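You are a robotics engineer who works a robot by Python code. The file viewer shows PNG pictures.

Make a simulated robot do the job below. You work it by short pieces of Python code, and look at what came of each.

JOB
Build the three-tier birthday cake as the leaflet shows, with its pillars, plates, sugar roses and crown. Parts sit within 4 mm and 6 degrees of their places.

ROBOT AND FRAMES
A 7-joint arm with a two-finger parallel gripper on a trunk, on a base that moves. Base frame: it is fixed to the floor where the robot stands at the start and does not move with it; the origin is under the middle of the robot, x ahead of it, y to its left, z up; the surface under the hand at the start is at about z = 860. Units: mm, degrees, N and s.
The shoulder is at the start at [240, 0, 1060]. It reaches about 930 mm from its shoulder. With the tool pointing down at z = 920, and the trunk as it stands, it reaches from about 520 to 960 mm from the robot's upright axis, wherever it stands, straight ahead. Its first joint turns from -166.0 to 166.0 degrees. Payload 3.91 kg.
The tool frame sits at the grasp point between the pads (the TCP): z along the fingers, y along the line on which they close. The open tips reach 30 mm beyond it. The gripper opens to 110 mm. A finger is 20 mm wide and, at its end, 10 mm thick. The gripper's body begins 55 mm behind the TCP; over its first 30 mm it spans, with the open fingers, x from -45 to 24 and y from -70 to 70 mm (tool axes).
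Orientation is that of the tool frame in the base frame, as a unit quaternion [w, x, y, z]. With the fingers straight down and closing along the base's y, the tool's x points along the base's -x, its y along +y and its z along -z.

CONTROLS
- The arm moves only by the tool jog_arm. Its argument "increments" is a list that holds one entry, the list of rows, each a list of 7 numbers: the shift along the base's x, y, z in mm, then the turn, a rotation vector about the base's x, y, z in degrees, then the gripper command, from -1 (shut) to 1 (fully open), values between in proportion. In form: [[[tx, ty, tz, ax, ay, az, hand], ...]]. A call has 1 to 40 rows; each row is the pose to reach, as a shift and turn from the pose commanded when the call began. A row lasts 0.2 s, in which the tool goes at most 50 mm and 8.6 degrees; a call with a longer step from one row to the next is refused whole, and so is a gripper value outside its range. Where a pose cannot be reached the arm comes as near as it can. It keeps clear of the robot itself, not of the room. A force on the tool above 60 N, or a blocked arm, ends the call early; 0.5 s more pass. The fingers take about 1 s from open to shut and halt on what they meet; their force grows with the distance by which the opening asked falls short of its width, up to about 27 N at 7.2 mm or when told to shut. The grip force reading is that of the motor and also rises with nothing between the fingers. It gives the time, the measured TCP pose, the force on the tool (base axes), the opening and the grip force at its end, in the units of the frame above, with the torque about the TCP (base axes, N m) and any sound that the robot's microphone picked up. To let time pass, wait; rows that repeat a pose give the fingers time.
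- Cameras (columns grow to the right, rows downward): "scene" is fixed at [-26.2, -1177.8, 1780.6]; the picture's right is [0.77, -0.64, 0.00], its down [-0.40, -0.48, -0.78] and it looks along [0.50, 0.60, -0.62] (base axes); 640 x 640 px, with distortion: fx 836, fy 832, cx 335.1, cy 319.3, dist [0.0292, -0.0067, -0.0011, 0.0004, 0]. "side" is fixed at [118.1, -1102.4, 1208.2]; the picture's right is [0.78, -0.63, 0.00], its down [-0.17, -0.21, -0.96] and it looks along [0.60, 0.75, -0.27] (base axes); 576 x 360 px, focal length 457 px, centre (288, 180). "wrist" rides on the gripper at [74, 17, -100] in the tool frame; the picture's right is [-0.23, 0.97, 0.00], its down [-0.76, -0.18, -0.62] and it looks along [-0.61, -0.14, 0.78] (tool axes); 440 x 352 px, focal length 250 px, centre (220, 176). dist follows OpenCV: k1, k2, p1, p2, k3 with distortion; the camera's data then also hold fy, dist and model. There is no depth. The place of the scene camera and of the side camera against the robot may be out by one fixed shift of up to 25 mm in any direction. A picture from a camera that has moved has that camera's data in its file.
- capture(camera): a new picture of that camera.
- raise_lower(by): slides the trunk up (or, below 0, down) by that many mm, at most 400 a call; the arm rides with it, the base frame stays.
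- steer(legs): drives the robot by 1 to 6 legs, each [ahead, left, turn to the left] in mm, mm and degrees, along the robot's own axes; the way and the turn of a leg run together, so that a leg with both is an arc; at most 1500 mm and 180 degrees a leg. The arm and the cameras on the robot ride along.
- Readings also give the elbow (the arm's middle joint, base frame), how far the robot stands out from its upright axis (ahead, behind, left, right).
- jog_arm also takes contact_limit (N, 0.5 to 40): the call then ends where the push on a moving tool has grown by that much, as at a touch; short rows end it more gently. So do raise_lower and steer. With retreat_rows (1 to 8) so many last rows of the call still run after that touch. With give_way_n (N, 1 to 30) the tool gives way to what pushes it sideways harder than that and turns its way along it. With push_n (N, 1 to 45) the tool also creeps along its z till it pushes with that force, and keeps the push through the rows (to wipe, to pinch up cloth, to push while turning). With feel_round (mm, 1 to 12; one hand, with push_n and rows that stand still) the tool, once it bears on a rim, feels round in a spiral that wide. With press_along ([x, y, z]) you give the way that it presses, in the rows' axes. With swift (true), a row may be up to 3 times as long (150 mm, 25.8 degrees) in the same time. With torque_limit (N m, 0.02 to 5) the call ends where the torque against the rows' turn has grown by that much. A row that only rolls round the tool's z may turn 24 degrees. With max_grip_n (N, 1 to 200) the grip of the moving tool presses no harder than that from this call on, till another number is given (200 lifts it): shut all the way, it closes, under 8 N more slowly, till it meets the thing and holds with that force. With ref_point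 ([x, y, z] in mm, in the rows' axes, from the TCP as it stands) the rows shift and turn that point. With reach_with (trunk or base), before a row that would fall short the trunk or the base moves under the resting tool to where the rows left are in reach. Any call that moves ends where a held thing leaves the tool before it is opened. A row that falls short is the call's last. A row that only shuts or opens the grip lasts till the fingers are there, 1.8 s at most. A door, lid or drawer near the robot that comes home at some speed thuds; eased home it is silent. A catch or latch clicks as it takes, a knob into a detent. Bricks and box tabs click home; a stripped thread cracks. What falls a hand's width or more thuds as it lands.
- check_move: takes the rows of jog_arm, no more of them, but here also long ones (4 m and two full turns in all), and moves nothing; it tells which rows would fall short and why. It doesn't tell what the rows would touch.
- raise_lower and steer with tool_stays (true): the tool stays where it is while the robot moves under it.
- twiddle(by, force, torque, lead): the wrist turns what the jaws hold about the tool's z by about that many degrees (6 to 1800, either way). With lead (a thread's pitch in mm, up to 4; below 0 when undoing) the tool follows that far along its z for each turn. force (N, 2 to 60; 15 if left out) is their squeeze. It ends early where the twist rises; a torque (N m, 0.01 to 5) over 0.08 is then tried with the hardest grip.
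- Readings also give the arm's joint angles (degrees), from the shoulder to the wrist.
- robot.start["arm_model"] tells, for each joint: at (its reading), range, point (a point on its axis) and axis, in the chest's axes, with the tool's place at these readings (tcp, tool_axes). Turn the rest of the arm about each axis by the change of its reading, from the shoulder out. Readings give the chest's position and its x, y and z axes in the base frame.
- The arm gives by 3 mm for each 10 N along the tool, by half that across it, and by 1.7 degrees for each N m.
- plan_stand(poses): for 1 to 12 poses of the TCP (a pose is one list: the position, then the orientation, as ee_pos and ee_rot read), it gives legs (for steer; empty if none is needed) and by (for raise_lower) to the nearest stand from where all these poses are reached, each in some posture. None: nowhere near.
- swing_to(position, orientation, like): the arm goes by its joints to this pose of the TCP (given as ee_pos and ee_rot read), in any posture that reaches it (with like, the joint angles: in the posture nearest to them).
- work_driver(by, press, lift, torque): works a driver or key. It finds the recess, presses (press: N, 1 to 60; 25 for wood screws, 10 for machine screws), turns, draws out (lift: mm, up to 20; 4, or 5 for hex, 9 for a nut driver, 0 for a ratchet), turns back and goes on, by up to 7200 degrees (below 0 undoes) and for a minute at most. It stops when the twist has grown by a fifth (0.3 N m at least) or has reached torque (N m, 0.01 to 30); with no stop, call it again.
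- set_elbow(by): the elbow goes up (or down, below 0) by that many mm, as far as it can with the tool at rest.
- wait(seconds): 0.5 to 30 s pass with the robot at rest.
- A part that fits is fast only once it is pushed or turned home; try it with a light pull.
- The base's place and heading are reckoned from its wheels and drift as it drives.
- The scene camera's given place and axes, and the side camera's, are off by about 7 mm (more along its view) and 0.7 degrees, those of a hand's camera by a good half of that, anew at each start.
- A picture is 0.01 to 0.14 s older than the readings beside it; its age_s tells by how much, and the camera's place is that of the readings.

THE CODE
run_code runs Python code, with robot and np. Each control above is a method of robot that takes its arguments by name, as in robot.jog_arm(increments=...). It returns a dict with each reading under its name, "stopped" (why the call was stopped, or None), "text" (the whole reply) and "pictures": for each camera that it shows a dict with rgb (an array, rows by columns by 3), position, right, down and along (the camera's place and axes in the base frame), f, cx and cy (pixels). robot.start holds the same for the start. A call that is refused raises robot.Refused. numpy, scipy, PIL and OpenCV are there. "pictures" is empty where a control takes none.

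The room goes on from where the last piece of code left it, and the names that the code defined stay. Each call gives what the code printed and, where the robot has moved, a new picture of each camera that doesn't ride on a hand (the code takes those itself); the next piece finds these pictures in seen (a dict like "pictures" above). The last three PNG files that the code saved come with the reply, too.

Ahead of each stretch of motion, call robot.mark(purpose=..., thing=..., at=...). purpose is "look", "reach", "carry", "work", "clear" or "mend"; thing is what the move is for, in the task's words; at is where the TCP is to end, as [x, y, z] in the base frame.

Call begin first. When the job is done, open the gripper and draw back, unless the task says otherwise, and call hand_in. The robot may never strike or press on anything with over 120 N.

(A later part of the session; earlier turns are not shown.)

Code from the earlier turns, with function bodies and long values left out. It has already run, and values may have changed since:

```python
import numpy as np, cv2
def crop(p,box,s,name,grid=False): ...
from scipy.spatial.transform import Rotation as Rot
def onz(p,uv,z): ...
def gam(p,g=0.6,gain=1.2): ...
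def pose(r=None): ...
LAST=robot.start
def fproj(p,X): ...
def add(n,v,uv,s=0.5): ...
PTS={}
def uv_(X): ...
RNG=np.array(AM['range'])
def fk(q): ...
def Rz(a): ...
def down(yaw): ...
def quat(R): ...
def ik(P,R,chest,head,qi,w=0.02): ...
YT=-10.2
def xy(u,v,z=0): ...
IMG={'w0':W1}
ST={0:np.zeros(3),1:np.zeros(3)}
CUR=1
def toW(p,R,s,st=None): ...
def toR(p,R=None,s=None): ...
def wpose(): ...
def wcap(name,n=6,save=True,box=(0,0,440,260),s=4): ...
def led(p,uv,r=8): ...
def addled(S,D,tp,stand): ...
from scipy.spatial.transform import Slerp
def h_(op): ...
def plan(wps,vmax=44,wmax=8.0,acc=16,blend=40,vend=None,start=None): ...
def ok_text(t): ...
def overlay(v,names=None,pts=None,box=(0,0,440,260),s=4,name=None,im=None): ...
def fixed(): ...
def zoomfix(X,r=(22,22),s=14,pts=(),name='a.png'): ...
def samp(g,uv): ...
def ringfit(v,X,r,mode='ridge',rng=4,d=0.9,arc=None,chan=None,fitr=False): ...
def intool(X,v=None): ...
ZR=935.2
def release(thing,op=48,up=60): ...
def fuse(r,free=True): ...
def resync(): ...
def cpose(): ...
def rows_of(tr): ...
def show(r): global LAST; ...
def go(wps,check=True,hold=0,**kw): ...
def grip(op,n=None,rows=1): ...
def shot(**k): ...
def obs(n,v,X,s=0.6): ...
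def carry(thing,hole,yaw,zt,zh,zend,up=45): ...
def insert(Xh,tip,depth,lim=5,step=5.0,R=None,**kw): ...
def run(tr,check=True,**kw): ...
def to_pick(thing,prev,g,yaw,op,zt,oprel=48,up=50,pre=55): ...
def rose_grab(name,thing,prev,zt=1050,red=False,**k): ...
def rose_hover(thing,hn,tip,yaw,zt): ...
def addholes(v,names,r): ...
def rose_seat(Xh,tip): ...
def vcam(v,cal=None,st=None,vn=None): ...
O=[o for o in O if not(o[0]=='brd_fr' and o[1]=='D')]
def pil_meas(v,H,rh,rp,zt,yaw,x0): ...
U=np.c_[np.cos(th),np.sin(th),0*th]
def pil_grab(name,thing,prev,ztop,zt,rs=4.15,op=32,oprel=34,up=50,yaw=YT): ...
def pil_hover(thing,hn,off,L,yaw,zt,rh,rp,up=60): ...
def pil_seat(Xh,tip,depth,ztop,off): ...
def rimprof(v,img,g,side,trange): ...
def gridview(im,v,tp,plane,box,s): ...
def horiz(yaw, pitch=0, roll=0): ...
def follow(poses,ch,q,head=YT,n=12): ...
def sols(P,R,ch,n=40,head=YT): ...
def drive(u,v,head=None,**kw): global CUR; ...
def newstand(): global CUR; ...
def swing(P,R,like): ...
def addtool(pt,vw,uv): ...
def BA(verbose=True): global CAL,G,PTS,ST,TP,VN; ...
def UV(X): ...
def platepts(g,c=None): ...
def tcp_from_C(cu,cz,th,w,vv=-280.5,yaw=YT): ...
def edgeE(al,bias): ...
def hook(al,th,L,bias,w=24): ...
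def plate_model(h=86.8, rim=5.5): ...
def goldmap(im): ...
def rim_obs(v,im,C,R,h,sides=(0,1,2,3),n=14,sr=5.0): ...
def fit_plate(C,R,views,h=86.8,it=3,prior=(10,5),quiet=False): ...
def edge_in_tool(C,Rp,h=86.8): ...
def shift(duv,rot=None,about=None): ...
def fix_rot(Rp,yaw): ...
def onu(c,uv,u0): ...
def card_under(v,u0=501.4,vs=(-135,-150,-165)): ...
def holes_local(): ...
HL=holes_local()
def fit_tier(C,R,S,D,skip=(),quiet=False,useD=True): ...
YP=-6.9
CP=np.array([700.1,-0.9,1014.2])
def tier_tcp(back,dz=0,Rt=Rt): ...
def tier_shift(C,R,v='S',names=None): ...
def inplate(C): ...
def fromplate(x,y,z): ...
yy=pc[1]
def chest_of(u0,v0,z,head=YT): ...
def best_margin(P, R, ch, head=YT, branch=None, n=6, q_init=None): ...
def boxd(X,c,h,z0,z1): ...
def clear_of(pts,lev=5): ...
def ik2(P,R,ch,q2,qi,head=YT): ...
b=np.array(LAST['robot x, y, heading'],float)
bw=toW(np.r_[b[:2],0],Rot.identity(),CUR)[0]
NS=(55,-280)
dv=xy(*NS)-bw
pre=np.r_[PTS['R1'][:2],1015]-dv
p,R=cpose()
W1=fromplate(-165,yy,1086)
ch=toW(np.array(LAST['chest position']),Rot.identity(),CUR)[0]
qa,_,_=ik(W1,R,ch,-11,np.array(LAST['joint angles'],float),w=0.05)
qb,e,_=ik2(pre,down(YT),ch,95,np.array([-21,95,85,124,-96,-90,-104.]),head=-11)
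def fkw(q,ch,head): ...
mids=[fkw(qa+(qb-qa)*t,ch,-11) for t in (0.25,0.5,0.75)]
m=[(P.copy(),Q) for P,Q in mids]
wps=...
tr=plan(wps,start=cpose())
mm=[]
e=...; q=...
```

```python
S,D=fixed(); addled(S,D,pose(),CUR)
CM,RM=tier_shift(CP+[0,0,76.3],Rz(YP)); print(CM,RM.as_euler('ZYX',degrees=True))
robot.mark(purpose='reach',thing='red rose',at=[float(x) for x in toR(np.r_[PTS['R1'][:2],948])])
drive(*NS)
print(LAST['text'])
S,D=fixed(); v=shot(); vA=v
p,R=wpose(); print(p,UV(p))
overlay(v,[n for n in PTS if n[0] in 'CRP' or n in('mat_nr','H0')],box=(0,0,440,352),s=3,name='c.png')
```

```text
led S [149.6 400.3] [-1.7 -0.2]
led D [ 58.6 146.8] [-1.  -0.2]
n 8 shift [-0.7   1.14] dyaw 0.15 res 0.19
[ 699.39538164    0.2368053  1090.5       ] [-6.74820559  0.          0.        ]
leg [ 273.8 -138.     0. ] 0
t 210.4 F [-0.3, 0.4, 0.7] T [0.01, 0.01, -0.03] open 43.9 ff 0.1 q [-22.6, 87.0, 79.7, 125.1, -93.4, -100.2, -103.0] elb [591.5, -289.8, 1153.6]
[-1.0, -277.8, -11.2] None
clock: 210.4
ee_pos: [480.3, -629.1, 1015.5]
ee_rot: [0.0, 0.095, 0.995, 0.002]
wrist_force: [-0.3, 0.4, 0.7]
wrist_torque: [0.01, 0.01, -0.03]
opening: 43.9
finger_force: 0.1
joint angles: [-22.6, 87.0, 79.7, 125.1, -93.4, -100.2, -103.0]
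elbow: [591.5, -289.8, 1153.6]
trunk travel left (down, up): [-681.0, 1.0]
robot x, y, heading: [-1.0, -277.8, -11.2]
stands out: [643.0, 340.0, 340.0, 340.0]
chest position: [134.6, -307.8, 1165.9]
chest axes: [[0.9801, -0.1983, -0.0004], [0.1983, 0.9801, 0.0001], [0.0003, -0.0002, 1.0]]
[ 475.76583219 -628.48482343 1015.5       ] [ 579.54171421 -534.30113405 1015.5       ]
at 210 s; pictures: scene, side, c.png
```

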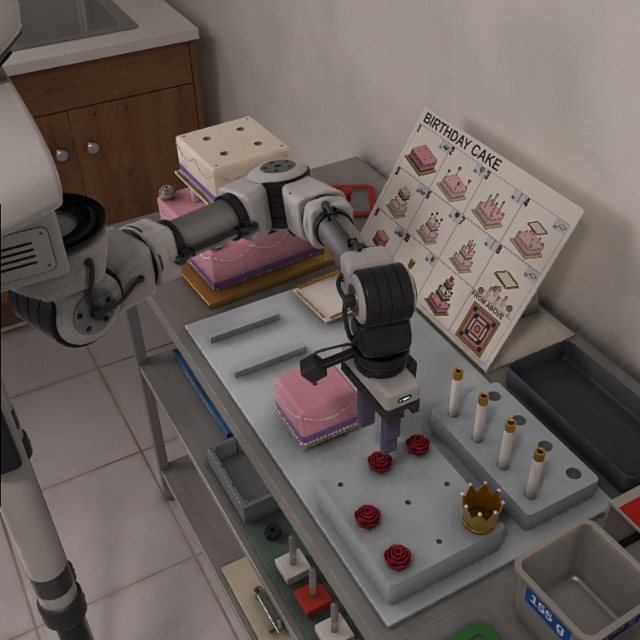

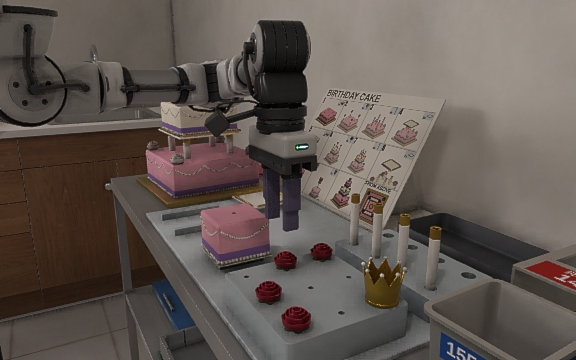

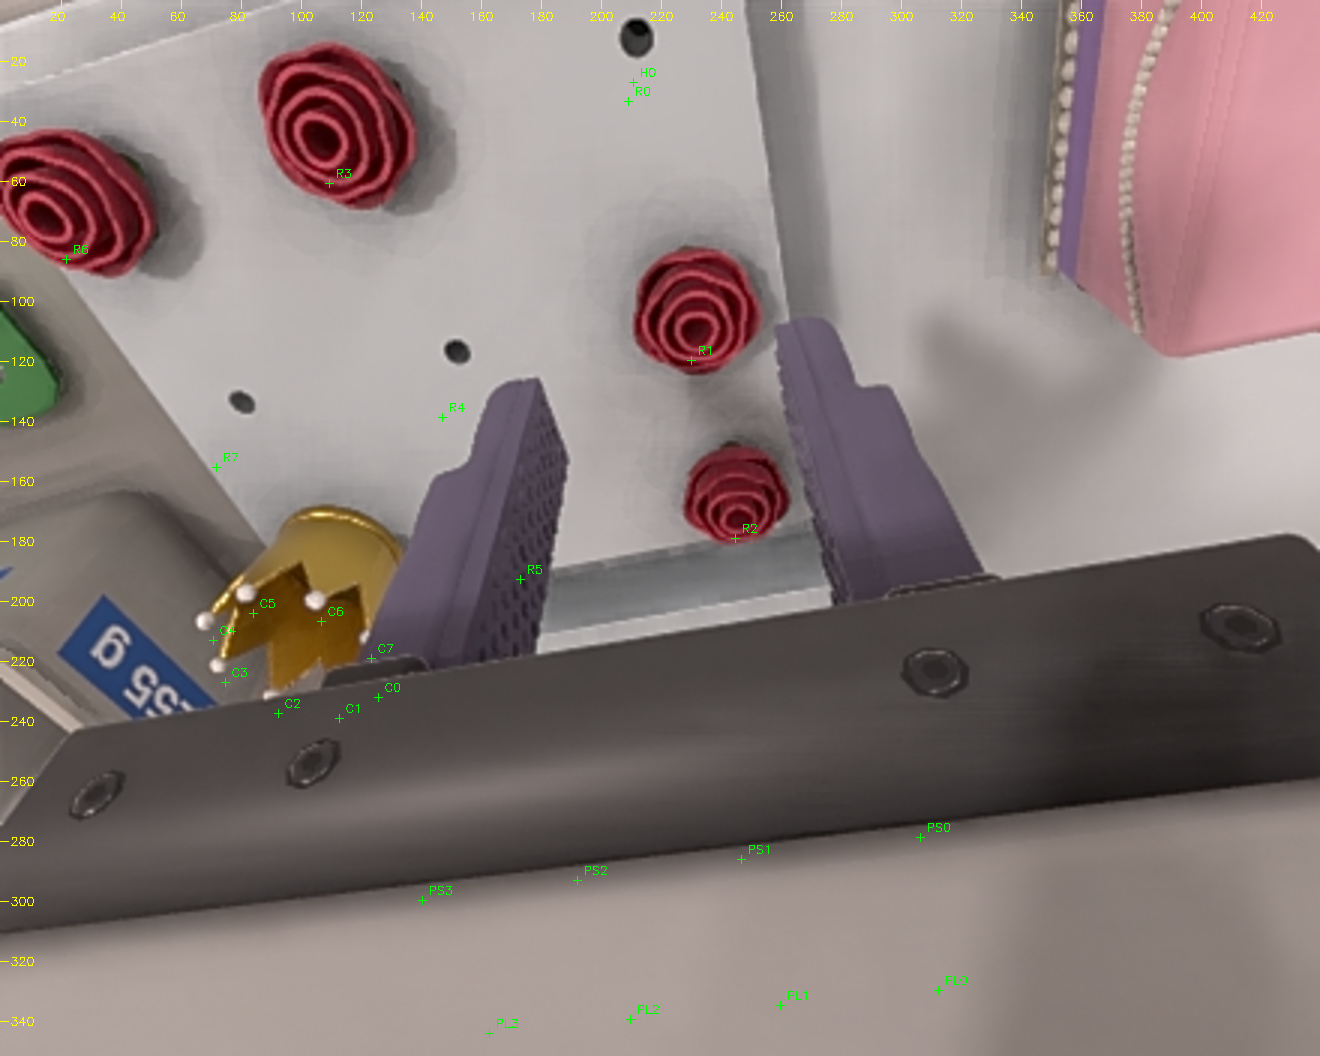

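```python
print({n:PTS[n].round(1) for n in ('R1','R2','R3','R6','H0','C3','C4','C5','C6')})
c=vcam(v)
for n,uv in {'R1':(231.3,108.8),'R2':(245.5,171.8),'R3':(107,46.8),'R6':(15.2,71.6)}.items():
    X=onz(c,np.array(uv),ZR); X=X[0] if X.ndim>1 else X
    Y,s,_=ringfit(v,X,4.8,chan=(1,0,0),rng=2.1); u=fproj(c,Y)[0]; print(n,u.round(1),round(s,1),(Y-PTS[n]).round(1)); add(n,v,u,0.6)
X=onz(c,np.array((211.8,11.8)),PTS['H0'][2]); X=X[0] if X.ndim>1 else X
Y,s,r_=ringfit(v,X,2.6,'hole',d=0.6,rng=2.1,fitr=True); u=fproj(c,Y)[0]; print('H0',u,s,r_,Y-PTS['H0']); add('H0',v,u,0.6)
crop(gam(IMG[v],1,1.1),(55,160,145,240),12,'a.png',5);
```

```text
{'R1': array([ 494. , -628.4,  935.2]), 'R2': array([ 555.5, -639. ,  934.4]), 'R3': array([ 421. , -686.4,  935.3]), 'R6': array([ 409.1, -755.1,  935.1]), 'H0': array([ 433.4, -617.4,  912.3]), 'C3': array([ 525.6, -802.5,  959.3]), 'C4': array([ 509.4, -791.9,  959.1]), 'C5': array([ 505.4, -772.9,  959. ]), 'C6': array([ 515.9, -756.8,  958.9])}
R1 [231.8 110. ] 5.8 [-6.9  4.3 -0. ]
R2 [245.7 172.8] 3.9 [-6.8  3.6  0.8]
R3 [106.5  46.3] 7.0 [-7.9  4.  -0.1]
R6 [14.5 72.6] 6.3 [-8.6  3.4  0.1]
H0 [212.48494207   8.60956691] 7.67190728489144 2.0112187405157567 [-9.38248395  5.84441016  0.        ]
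at 210 s; pictures: a.png
```

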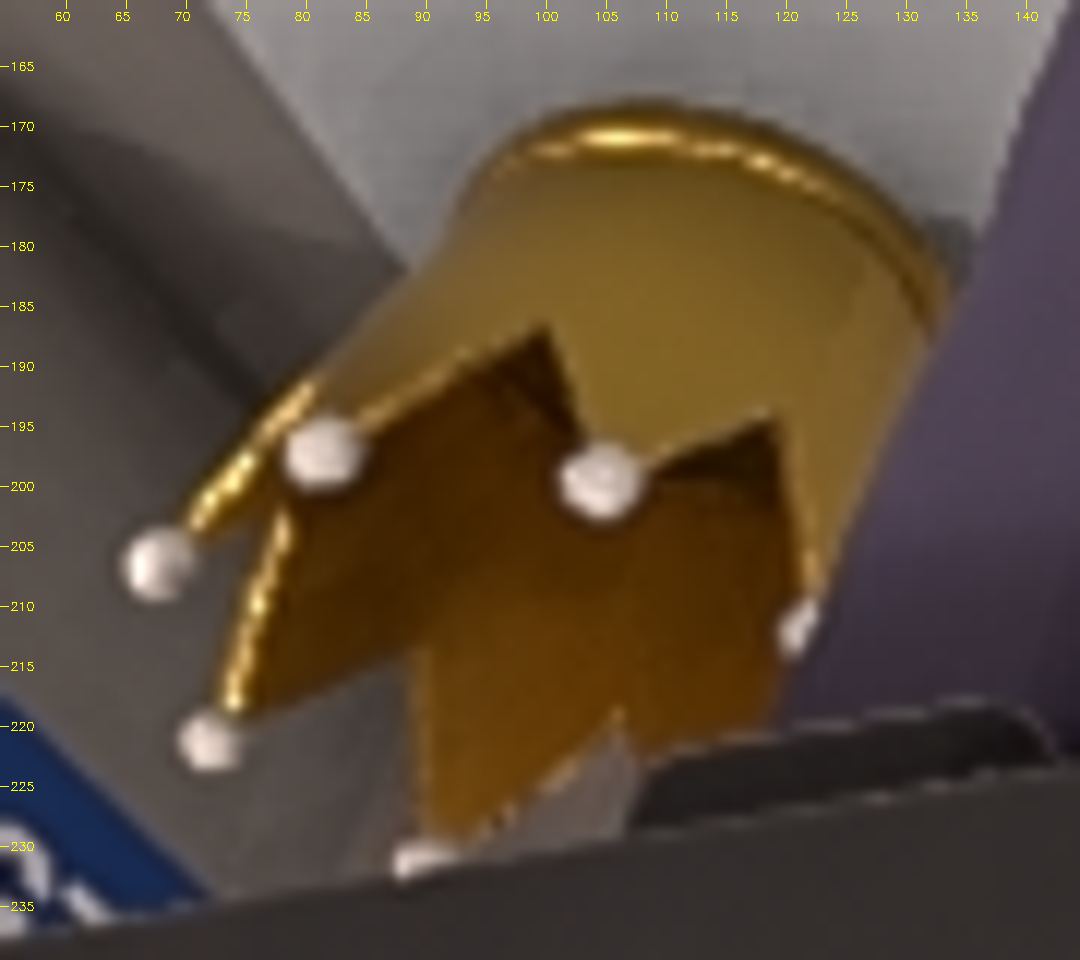

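```python
O[:]=[o for o in O if not(o[0]=='H0' and o[1]==v)]
add('H0',v,(211.9,11.9),0.7)
for n,uv in {'C3':(72.0,221.4),'C4':(67.8,206.5),'C5':(81.5,197.2),'C6':(104.6,199.5)}.items(): add(n,v,uv,0.6)
ST[CUR]=ST[CUR]+[7.3,-4,0]
addled(S,D,pose(),CUR)
BA();
def setM(CM,RM):
    for n,q in HL.items(): PTS['N'+n[1:]]=CM+RM.apply(q)
setM(CM,RM); print({n:PTS[n].round(1) for n in PTS if n[0]=='N'})
print(wpose()[0], PTS['R1'])
```

```text
led S [404.9 398.5] [-0.3 -0.9]
led D [301.6 146.6] [ 0.1 -0.7]
cost 67.75025536390449 647
scene [-6.62  1.82 13.51 -0.47  0.91 -0.19]
side [-4.48 -2.57  3.66  0.31 -0.03 -0.21]
wrist [-4.77 -0.79 -0.36  0.06  0.02  0.06]
{0: array([0., 0., 0.]), 1: array([ 1.72, -2.65,  0.27]), 2: array([-5.76, -2.83,  0.25]), 3: array([ 1.04, -5.92,  0.22])} {'LED': array([ -0.94467097, -56.65020745, -88.08700931])}
{'w18': [1.0, 0.0, 0.6, 0.0, 0.0, 0.1], 'w32': [0.4, 1.1, 0.5, -0.0, -0.0, -0.0], 'w33': [0.2, -0.1, 0.0, 0.0, 0.0, -0.0], 'w57': [0.6, 0.1, -0.6, 0.0, -0.0, 0.0]}
B [700.2  -0.1 956.5  -0.1 101.1  60. ] yaw -6.71
M [ 541.7 -271.5  956.4   -0.2   65.1   34. ] yaw -10.26
LP [ 700.7 -416.5  881.    -0.2   86.8] yaw -8.8
SP [ 721.6 -259.9  881.6   -0.1   54.4] yaw -6.34
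Q [ 700.4   -0.8 1011.1   -0.1   59.9] yaw -6.79
Tc [ 505.1 -473.3  882.    -0.2   47.5] yaw -10.33
Mc [ 541.8 -271.5  883.6   -0.2   79.8] yaw -10.25
tf2 D [-0.2  0.2]; tf3 D [ 0.6 -0.9]; LED S [-0.5 -0.1]; LED D [-0. -0.]; LED S [ 0.  -0.5]; LED D [ 0.3 -0.5]; 
{'N_nl': array([ 642.4,   72.5, 1090.5]), 'NP_nl': array([ 669.6,   38. , 1090.5]), 'N_nr': array([ 627.1,  -56.8, 1090.5]), 'NP_nr': array([ 661.6,  -29.5, 1090.5]), 'N_fr': array([ 756.4,  -72.1, 1090.5]), 'NP_fr': array([ 729.2,  -37.5, 1090.5]), 'N_fl': array([ 771.7,   57.2, 1090.5]), 'NP_fl': array([ 737.2,   30. , 1090.5])}
[ 482.6892803 -633.1653848 1015.5      ] [ 494.20820348 -628.64019999  935.21728734]
at 210 s; pictures: none, as the robot has not moved
```

```python
def mk(purpose,thing,P): robot.mark(purpose=purpose,thing=thing,at=[round(float(x),1) for x in toR(np.array(P,float))])
def at_v(a,b,vv,z):
    A,B=UV(a),UV(b); t=(vv-A[1])/(B[1]-A[1]); P=np.array(a,float)+(np.array(b,float)-a)*t; P[2]=z; return P
def rose_take(name):
    v=shot(); X,s,r=ringfit(v,np.r_[PTS[name][:2],ZR],4.8,chan=(1,0,0)); o=intool(X); print('rose',(X-PTS[name]).round(1),round(s,1),o.round(2))
    if s<3.5 or abs(o[0])>4 or abs(o[1])>2.6: overlay(v,list(PTS)); raise RuntimeError('off')
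    r=grip(0,10); assert 29<r['opening']<34
    v=shot(); p,R=wpose(); X,s,r=ringfit(v,np.r_[p[:2],ZR],4.8,chan=(1,0,0)); off=intool(X); print('in hand',off.round(2),round(s,1))
    overlay(v,[],pts=list(X+4.8*U[::4]),box=(140,60,320,220),s=5,name='g.png')
    return np.array([off[0],0.3,off[2]+52.3])
def rose_over(hn,tip,yaw=YT,zt=1195):
    H=PTS[hn]; tgt=H-down(yaw).apply(tip)*[1,1,0]; p,R=cpose()
    mk('carry','red rose',np.r_[tgt[:2],H[2]+36])
    go([([p[0],p[1],1060],None,None,60),(at_v(p,tgt,-70,zt),down(yaw),None,90),([tgt[0],tgt[1],zt],None,None,25),([tgt[0],tgt[1],H[2]+86],None,None)],vend=6)
    v=shot(); Xh,s,r=ringfit(v,H,2.55,'hole',d=0.6,rng=5); print('hole',(Xh-H).round(1),round(s,1),intool(Xh).round(2))
    p,R=wpose()
    overlay(v,[n for n in PTS if n[0]=='N'],pts=list(Xh+2.55*U[::6])+[p+R.apply(tip)],box=(100,0,340,200),s=5,name='h.png')
    return v,Xh,s
print(U.shape)
g=np.r_[PTS['R1'][:2]+[0.6,0.5],948]
go([([g[0],g[1],985],down(YT),44,15),(g,None,None)],vend=6)
tip=rose_take('R1'); print(tip)
```

```text
(18, 3)
t 211.9 F [0.3, -0.1, 0.8] T [-0.04, 0.05, 0.0] open 43.9 ff 0.0 q [-25.4, 85.9, 89.8, 124.8, -86.8, -92.3, -100.3] elb [588.8, -274.6, 1138.6]
   rows 5 world [ 496.8 -629.3  948.5] err [ 2.  -1.2  0.5] [-0.22  0.13 -0.02]
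rose [ 0.3 -0.8 -0. ] 6.2 [ 2.14 -0.5  13.31]
t 213.6 F [-0.4, -0.8, 0.5] T [0.02, -0.02, -0.01] open 31.0 ff 7.6 q [-25.4, 85.9, 89.8, 124.8, -86.8, -92.3, -100.3] elb [588.1, -274.5, 1140.6]
    ['mean force: [0.14, 0.07, -0.2]']
in hand [ 2.24 -0.08 13.  ] 5.8
[ 2.23617766  0.3        65.30408275]
at 214 s; pictures: scene, side, g.png
```

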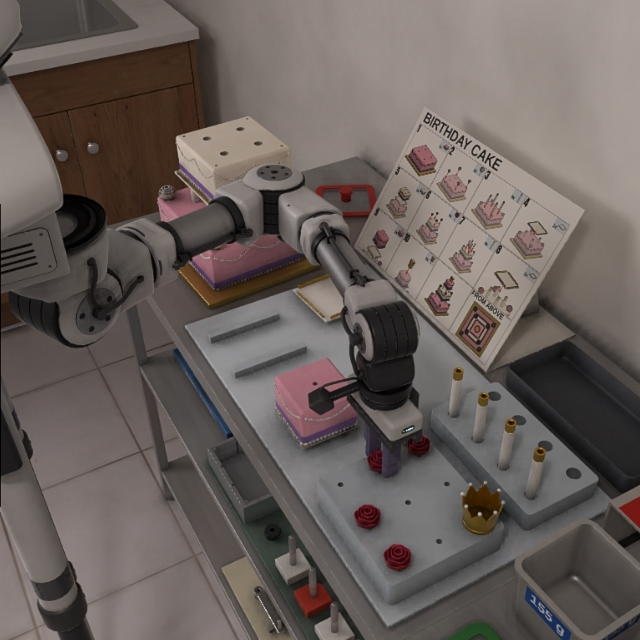

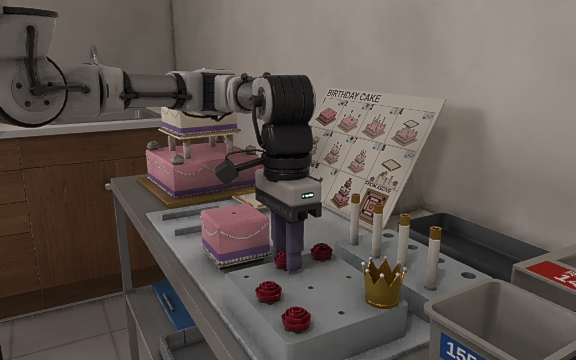

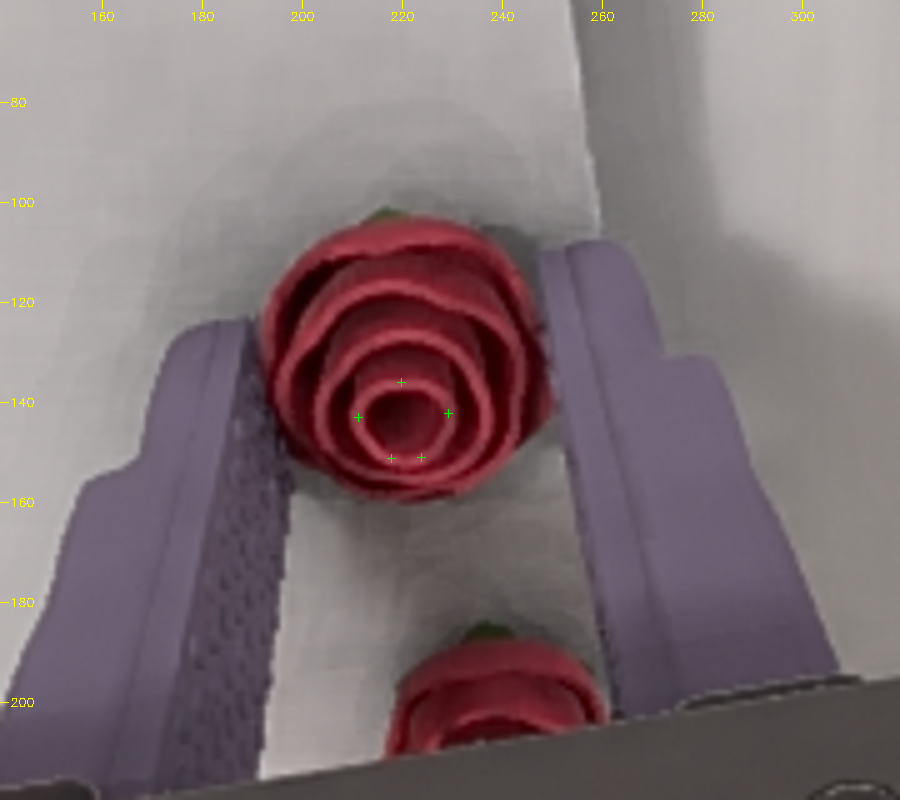

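```python
v,Xh,s=rose_over('N_fl',tip)
print(LAST['text'])
S,D=fixed()
```

```text
t 218.6 F [0.5, -0.5, 0.1] T [0.01, 0.02, -0.02] open 31.0 ff 7.9 q [-68.5, 106.3, 82.6, 40.9, -95.5, -106.8, 24.4] elb [449.8, -57.3, 1272.9]
   rows 23 world [ 772.6   58.3 1175.3] err [-1.2  1.7 -1.2] [ 0.09 -0.24  0.21]
hole [-0.3  0.1  0. ] 10.5 [ 1.37 -1.28 84.79]
clock: 218.6
ee_pos: [772.9, 61.2, 1175.3]
ee_rot: [0.002, 0.089, 0.996, 0.001]
wrist_force: [0.5, -0.5, 0.1]
wrist_torque: [0.01, 0.02, -0.02]
opening: 31.0
finger_force: 7.9
joint angles: [-68.5, 106.3, 82.6, 40.9, -95.5, -106.8, 24.4]
elbow: [449.8, -57.3, 1272.9]
joints allow a turn about the tool's z of: [140.0, -200.0]
trunk travel left (down, up): [-681.0, 1.0]
robot x, y, heading: [-0.7, -278.1, -11.2]
stands out: [741.0, 340.0, 545.0, 340.0]
chest position: [134.5, -308.3, 1166.9]
chest axes: [[0.9801, -0.1983, 0.0], [0.1983, 0.9801, 0.0], [0.0, 0.0, 1.0]]
at 219 s; pictures: scene, side, h.png
```

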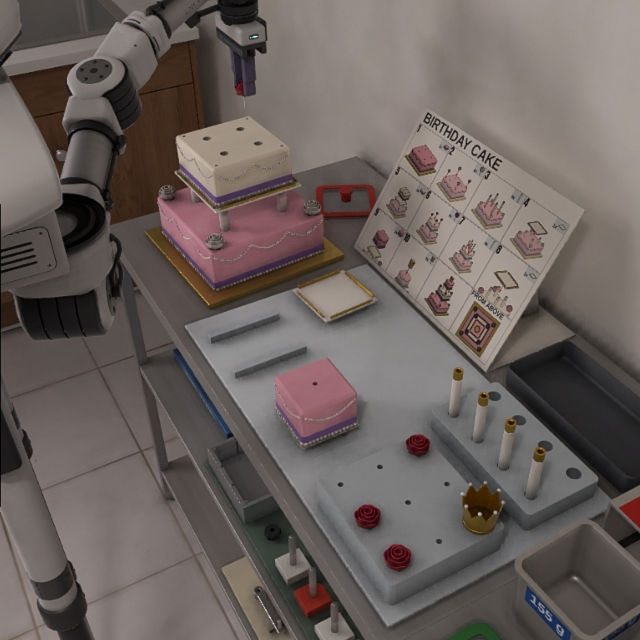

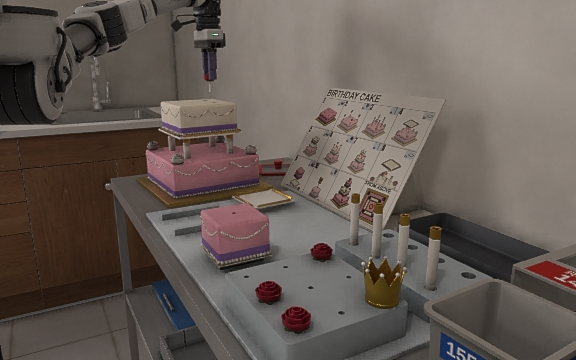

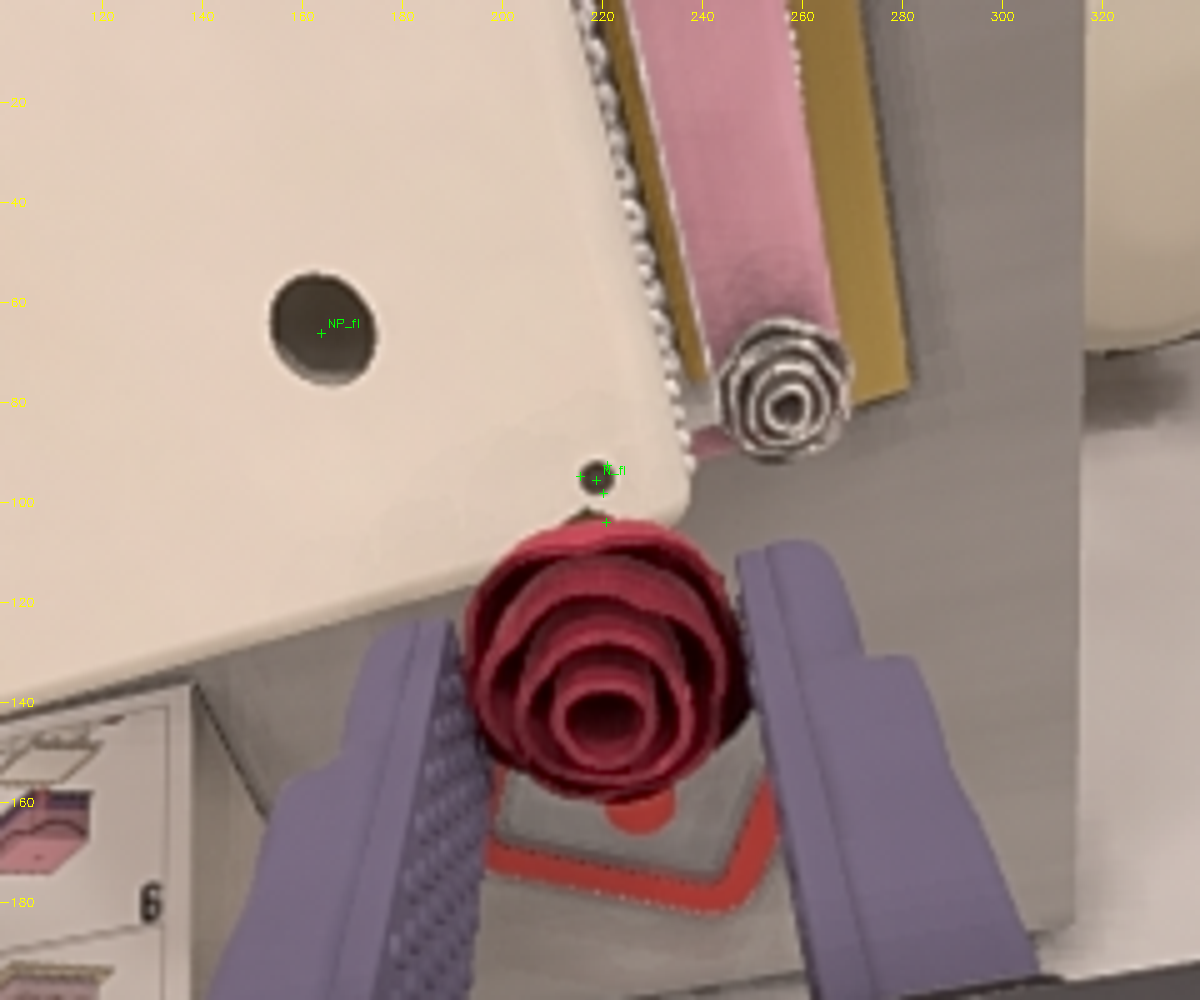

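```python
p,R=wpose(); zoomfix(p+R.apply(tip),(16,22),14,[p+R.apply(tip),Xh],'a.png')
addled(S,D,pose(),CUR); 
rose_seat(Xh,tip)
```

```text
led S [254.8  36.1] [-1.3  0.6]
led D [215.  34.] [-0.4  0.1]
   shift [  0.66  -1.67 -19.49]
t 221.7 F [1.3, -0.5, 0.3] T [0.0, 0.0, 0.0] open 31.0 ff 8.0 q [-72.1, 101.9, 83.1, 49.2, -94.7, -102.8, 20.4] elb [433.7, -40.5, 1247.6]
    ["stopped in row 12: the force on the tool changed by as much as was asked; the commanded pose now lies on the row's line, as far along as the tool got"]
   rows 12 world [ 774.    55.2 1128.2] err [ 0.  -0.4  5. ] [ 0.06 -0.14  0.12]
seat 37.700000000000045
at 222 s; pictures: scene, side, a.png
```

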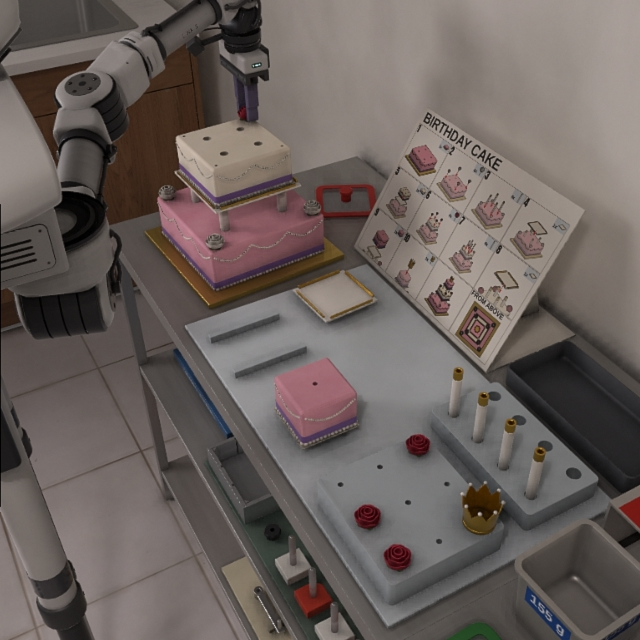

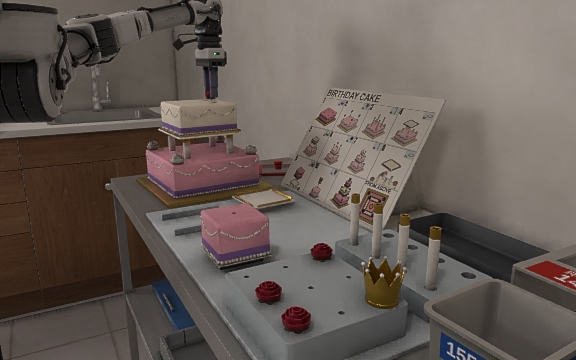

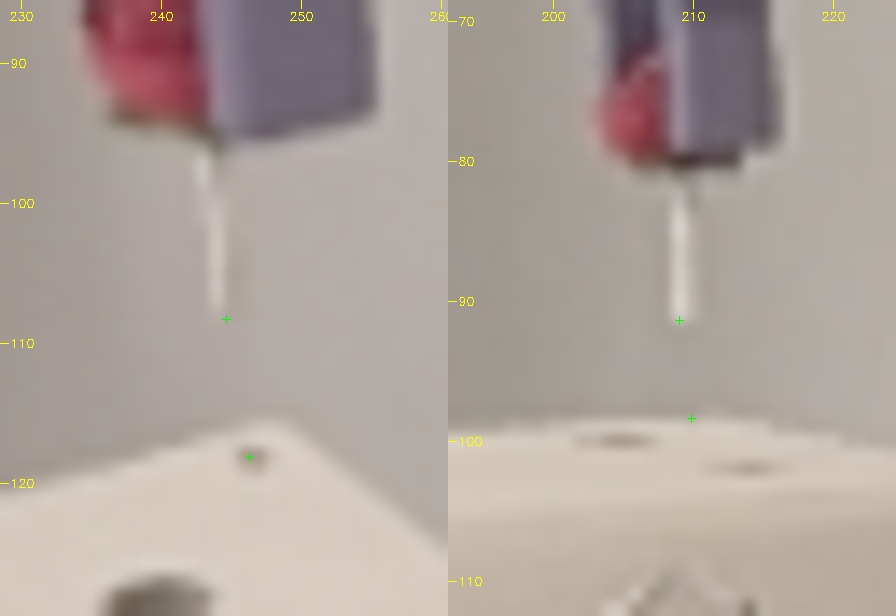

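```python
S,D=fixed(); v=shot(); zoomfix(Xh+[0,0,10],(16,16),14,[Xh],'a.png'); overlay(v,[n for n in PTS if n[0]=='N'],box=(100,0,340,200),s=5,name='h.png')
```

```text
at 222 s; pictures: a.png, h.png
```

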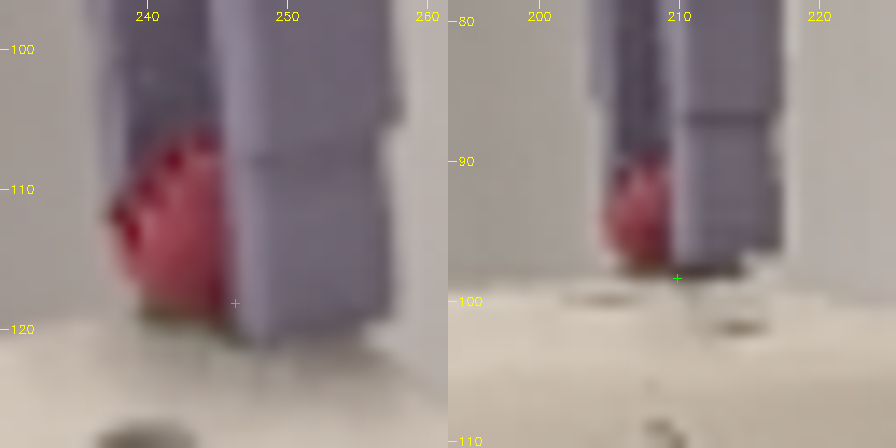

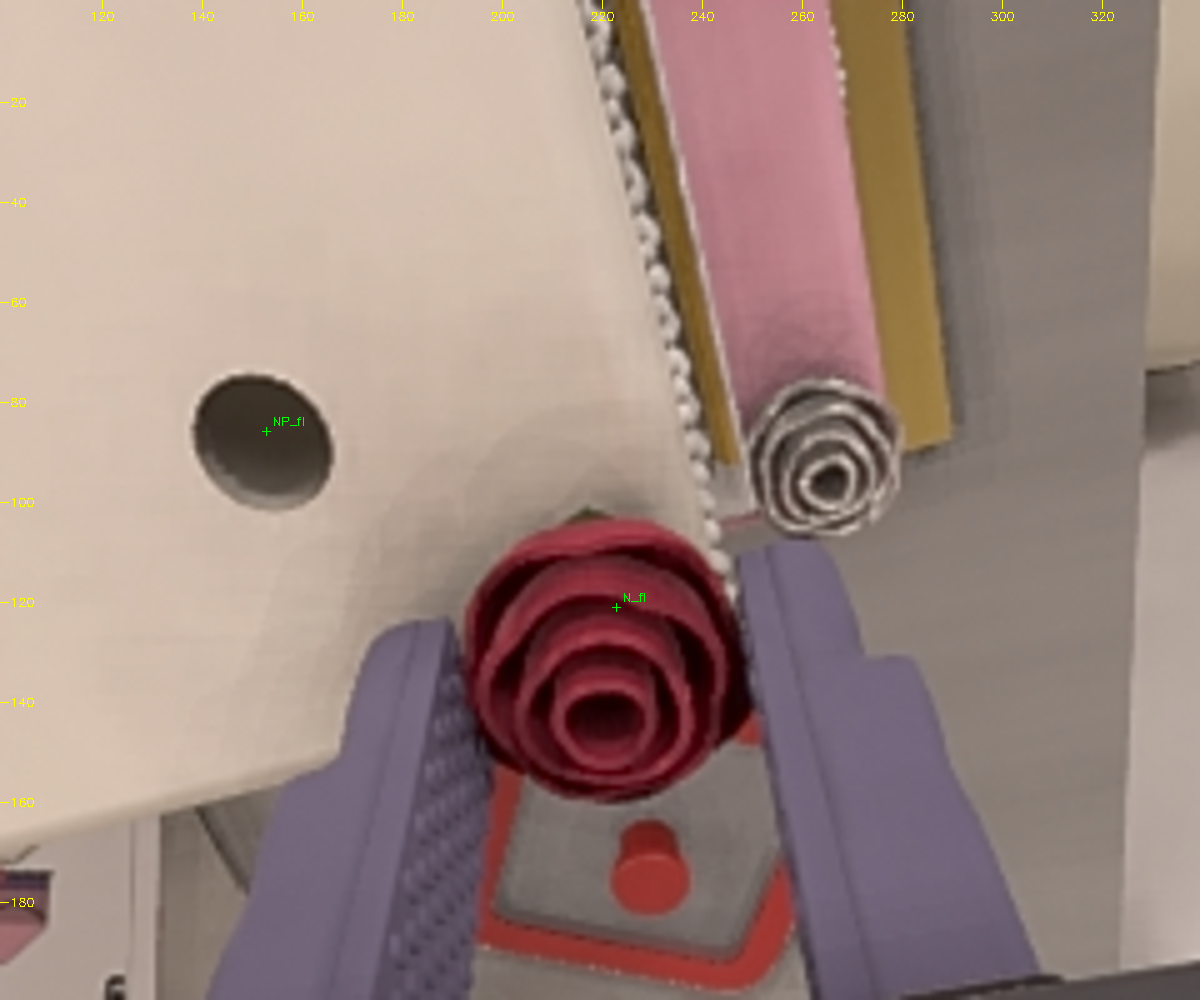

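```python
def back_to(thing,prev,g,op,oprel,zt,zlow,yaw=YT,vv=-60,b0=25):
    p,R=cpose(); mk('clear',prev,p); grip(oprel); mk('reach',thing,g)
    return go([([p[0],p[1],zt],None,None,b0),(at_v(p,g,vv,zt),None,None,90),([g[0],g[1],zlow],down(yaw),op,45),(g,None,None)],vend=6)
def rose_fetch(name):
    back_to('red rose','red rose',np.r_[PTS[name][:2],948],44,46,1175,1030)
    return rose_take(name)
tip=rose_fetch('R2')
v,Xh,s=rose_over('N_fr',tip,zt=1190)
```

```text
t 223.1 F [0.2, 0.1, -0.1] T [0.03, 0.02, -0.03] open 46.7 ff 0.1 q [-72.2, 101.8, 83.0, 49.3, -94.6, -102.8, 20.3] elb [433.7, -39.7, 1248.2]
    ['mean force: [0.15, 0.03, 0.14]']
t 228.2 F [0.9, -0.1, -0.2] T [0.01, 0.03, 0.02] open 44.1 ff 0.1 q [-23.9, 101.6, 100.2, 115.4, -96.2, -76.0, -90.6] elb [585.5, -286.2, 1235.2]
   rows 23 world [ 556.7 -638.8  946.4] err [ 1.1  0.6 -1.6] [-0.01 -0.11 -0.02]
rose [0.7 0.1 0.4] 6.2 [ 0.27 -0.6  11.2 ]
t 229.9 F [0.5, -0.2, 0.9] T [-0.02, 0.0, 0.0] open 31.7 ff 8.4 q [-23.9, 101.6, 100.2, 115.4, -96.2, -76.0, -90.7] elb [585.5, -286.2, 1235.2]
    ['mean force: [0.05, 0.24, -0.08]']
in hand [ 0.33  0.05 11.1 ] 5.9
t 234.5 F [-1.4, 0.7, -0.3] T [0.04, -0.01, -0.02] open 31.7 ff 8.3 q [-75.5, 104.8, 76.2, 72.6, -100.5, -107.4, -1.3] elb [413.2, -32.9, 1265.0]
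   rows 20 world [ 755.   -70.9 1176. ] err [-1.6  1.5 -0.5] [ 0.02  0.23 -0.13]
hole [-1.2 -0.3  0. ] 10.1 [-0.74 -1.34 85.5 ]
at 235 s; pictures: scene, side, g.png, h.png
```

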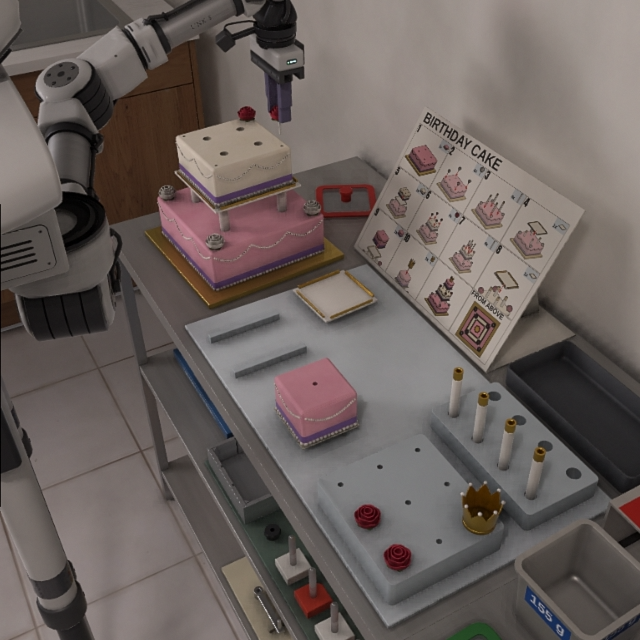

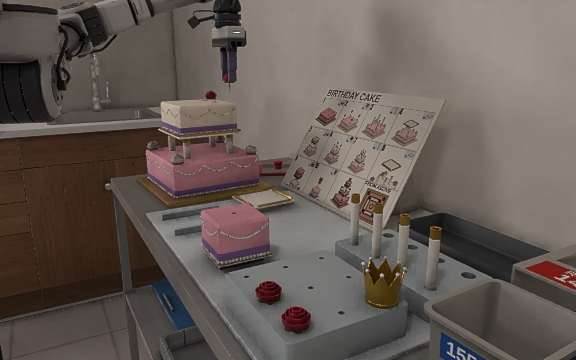

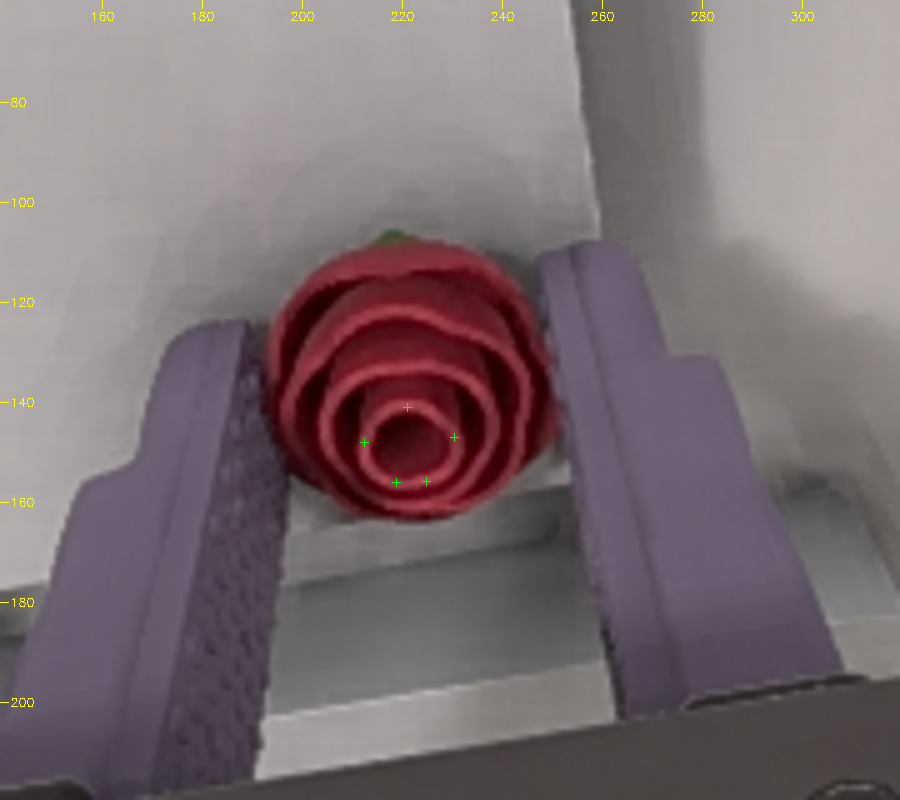

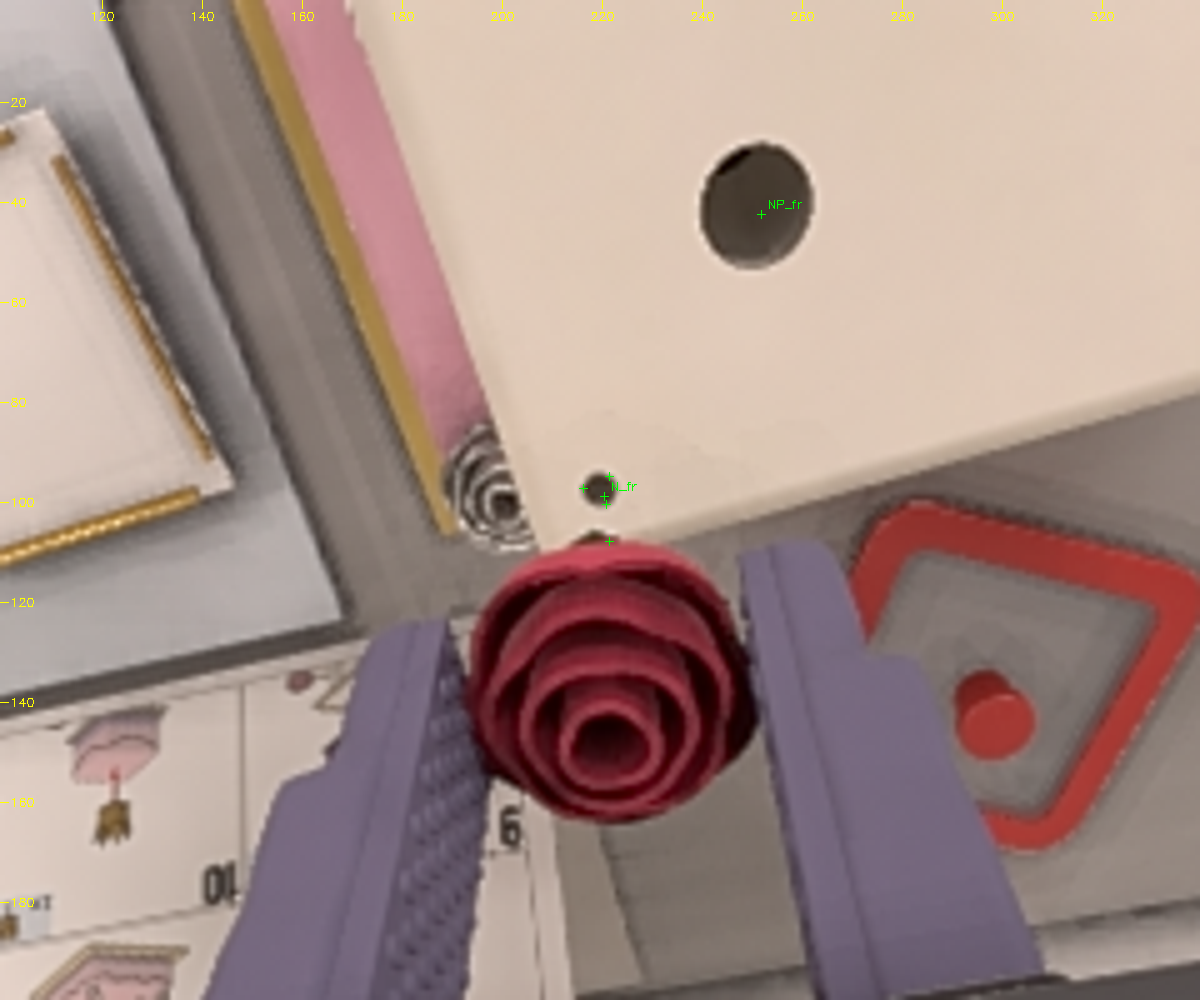

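```python
vfr=v
def rose_seat(Xh,tip):
    insert(Xh,tip,29.3+4,lim=5); z=wpose()[0][2]; print('seat',round(z-Xh[2]-tip[2]+29.3,1)); assert z-Xh[2]-tip[2]+29.3<2.8, 'not seated'
rose_seat(Xh,tip)
tip=rose_fetch('R3')
v,Xh,s=rose_over('N_nl',tip,zt=1195)
```

```text
shift [  0.67  -1.8  -22.1 ]
t 236.3 F [-0.8, 0.3, -0.9] T [-0.02, 0.0, 0.04] open 31.7 ff 8.2 q [-76.7, 105.4, 80.2, 75.2, -102.7, -103.3, -2.1] elb [410.7, -29.3, 1269.6]
    ["stopped in row 6: the force on the tool changed by as much as was asked; the commanded pose now lies on the row's line, as far along as the tool got"]
   rows 12 world [ 756.5  -74.5 1155.1] err [-0.2 -0.9 34.2] [ 0.01  0.14 -0.08]
seat 30.5
Traceback (most recent call last):
  File "code100", line 4, in <module>
    rose_seat(Xh,tip)
    ~~~~~~~~~^^^^^^^^
  File "code100", line 3, in rose_seat
    insert(Xh,tip,29.3+4,lim=5); z=wpose()[0][2]; print('seat',round(z-Xh[2]-tip[2]+29.3,1)); assert z-Xh[2]-tip[2]+29.3<2.8, 'not seated'
                                                                                                     ^^^^^^^^^^^^^^^^^^^^^^^
AssertionError: not seated
at 236 s; pictures: scene, side
```

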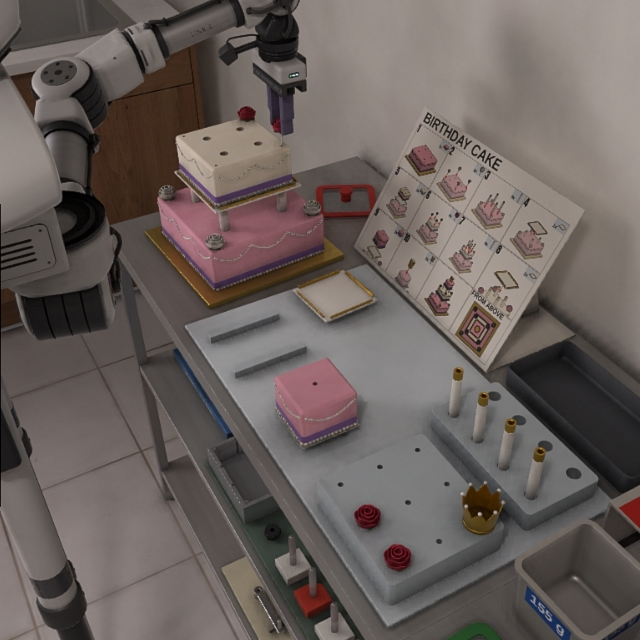

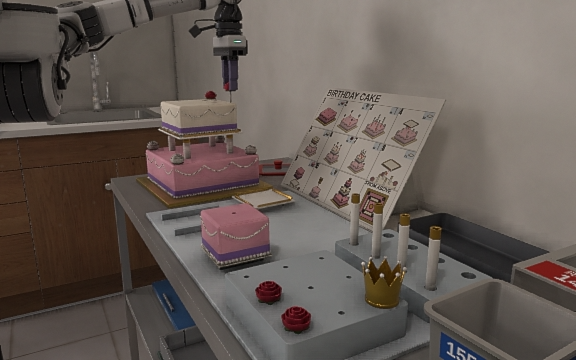

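```python
S,D=fixed(); v=shot(); p,R=wpose()
zoomfix(Xh+[0,0,10],(14,16),18,[Xh,p+R.apply(tip)],'a.png')
overlay(v,[n for n in PTS if n[0]=='N'],pts=[Xh,p+R.apply(tip)],box=(160,20,300,180),s=7,name='h.png')
Y,s,r_=ringfit(v,PTS['NP_fr'],7.5,'hole',d=0.7,fitr=True); print(Y-PTS['NP_fr'],s,r_)
Y0,s,r_=ringfit(vfr,PTS['NP_fr'],7.5,'hole',d=0.7,fitr=True); print(Y0-PTS['NP_fr'],s,r_)
Hn=Y+(PTS['N_fr']-PTS['NP_fr']); print('hole in tool',intool(Hn),'tip',tip)
X,s,r=ringfit(v,p+R.apply([0,0,11.1]),4.8,chan=(1,0,0)); print(intool(X))
print(cpose()[0],p)
```

```text
[0.12675414 0.0168898  0.        ] 10.826383663525272 7.43283938388531
[-1.03273385 -0.33182785  0.        ] 11.235726343775164 7.402216578245561
hole in tool [ 0.20435884  2.44272441 64.60043184] tip [ 0.33159626  0.3        63.39878519]
[ 0.26945128  0.09700516 11.1010373 ]
[ 756.72942623  -73.65308984 1155.1       ] [ 756.54164402  -74.50749048 1155.1       ]
at 236 s; pictures: a.png, h.png
```

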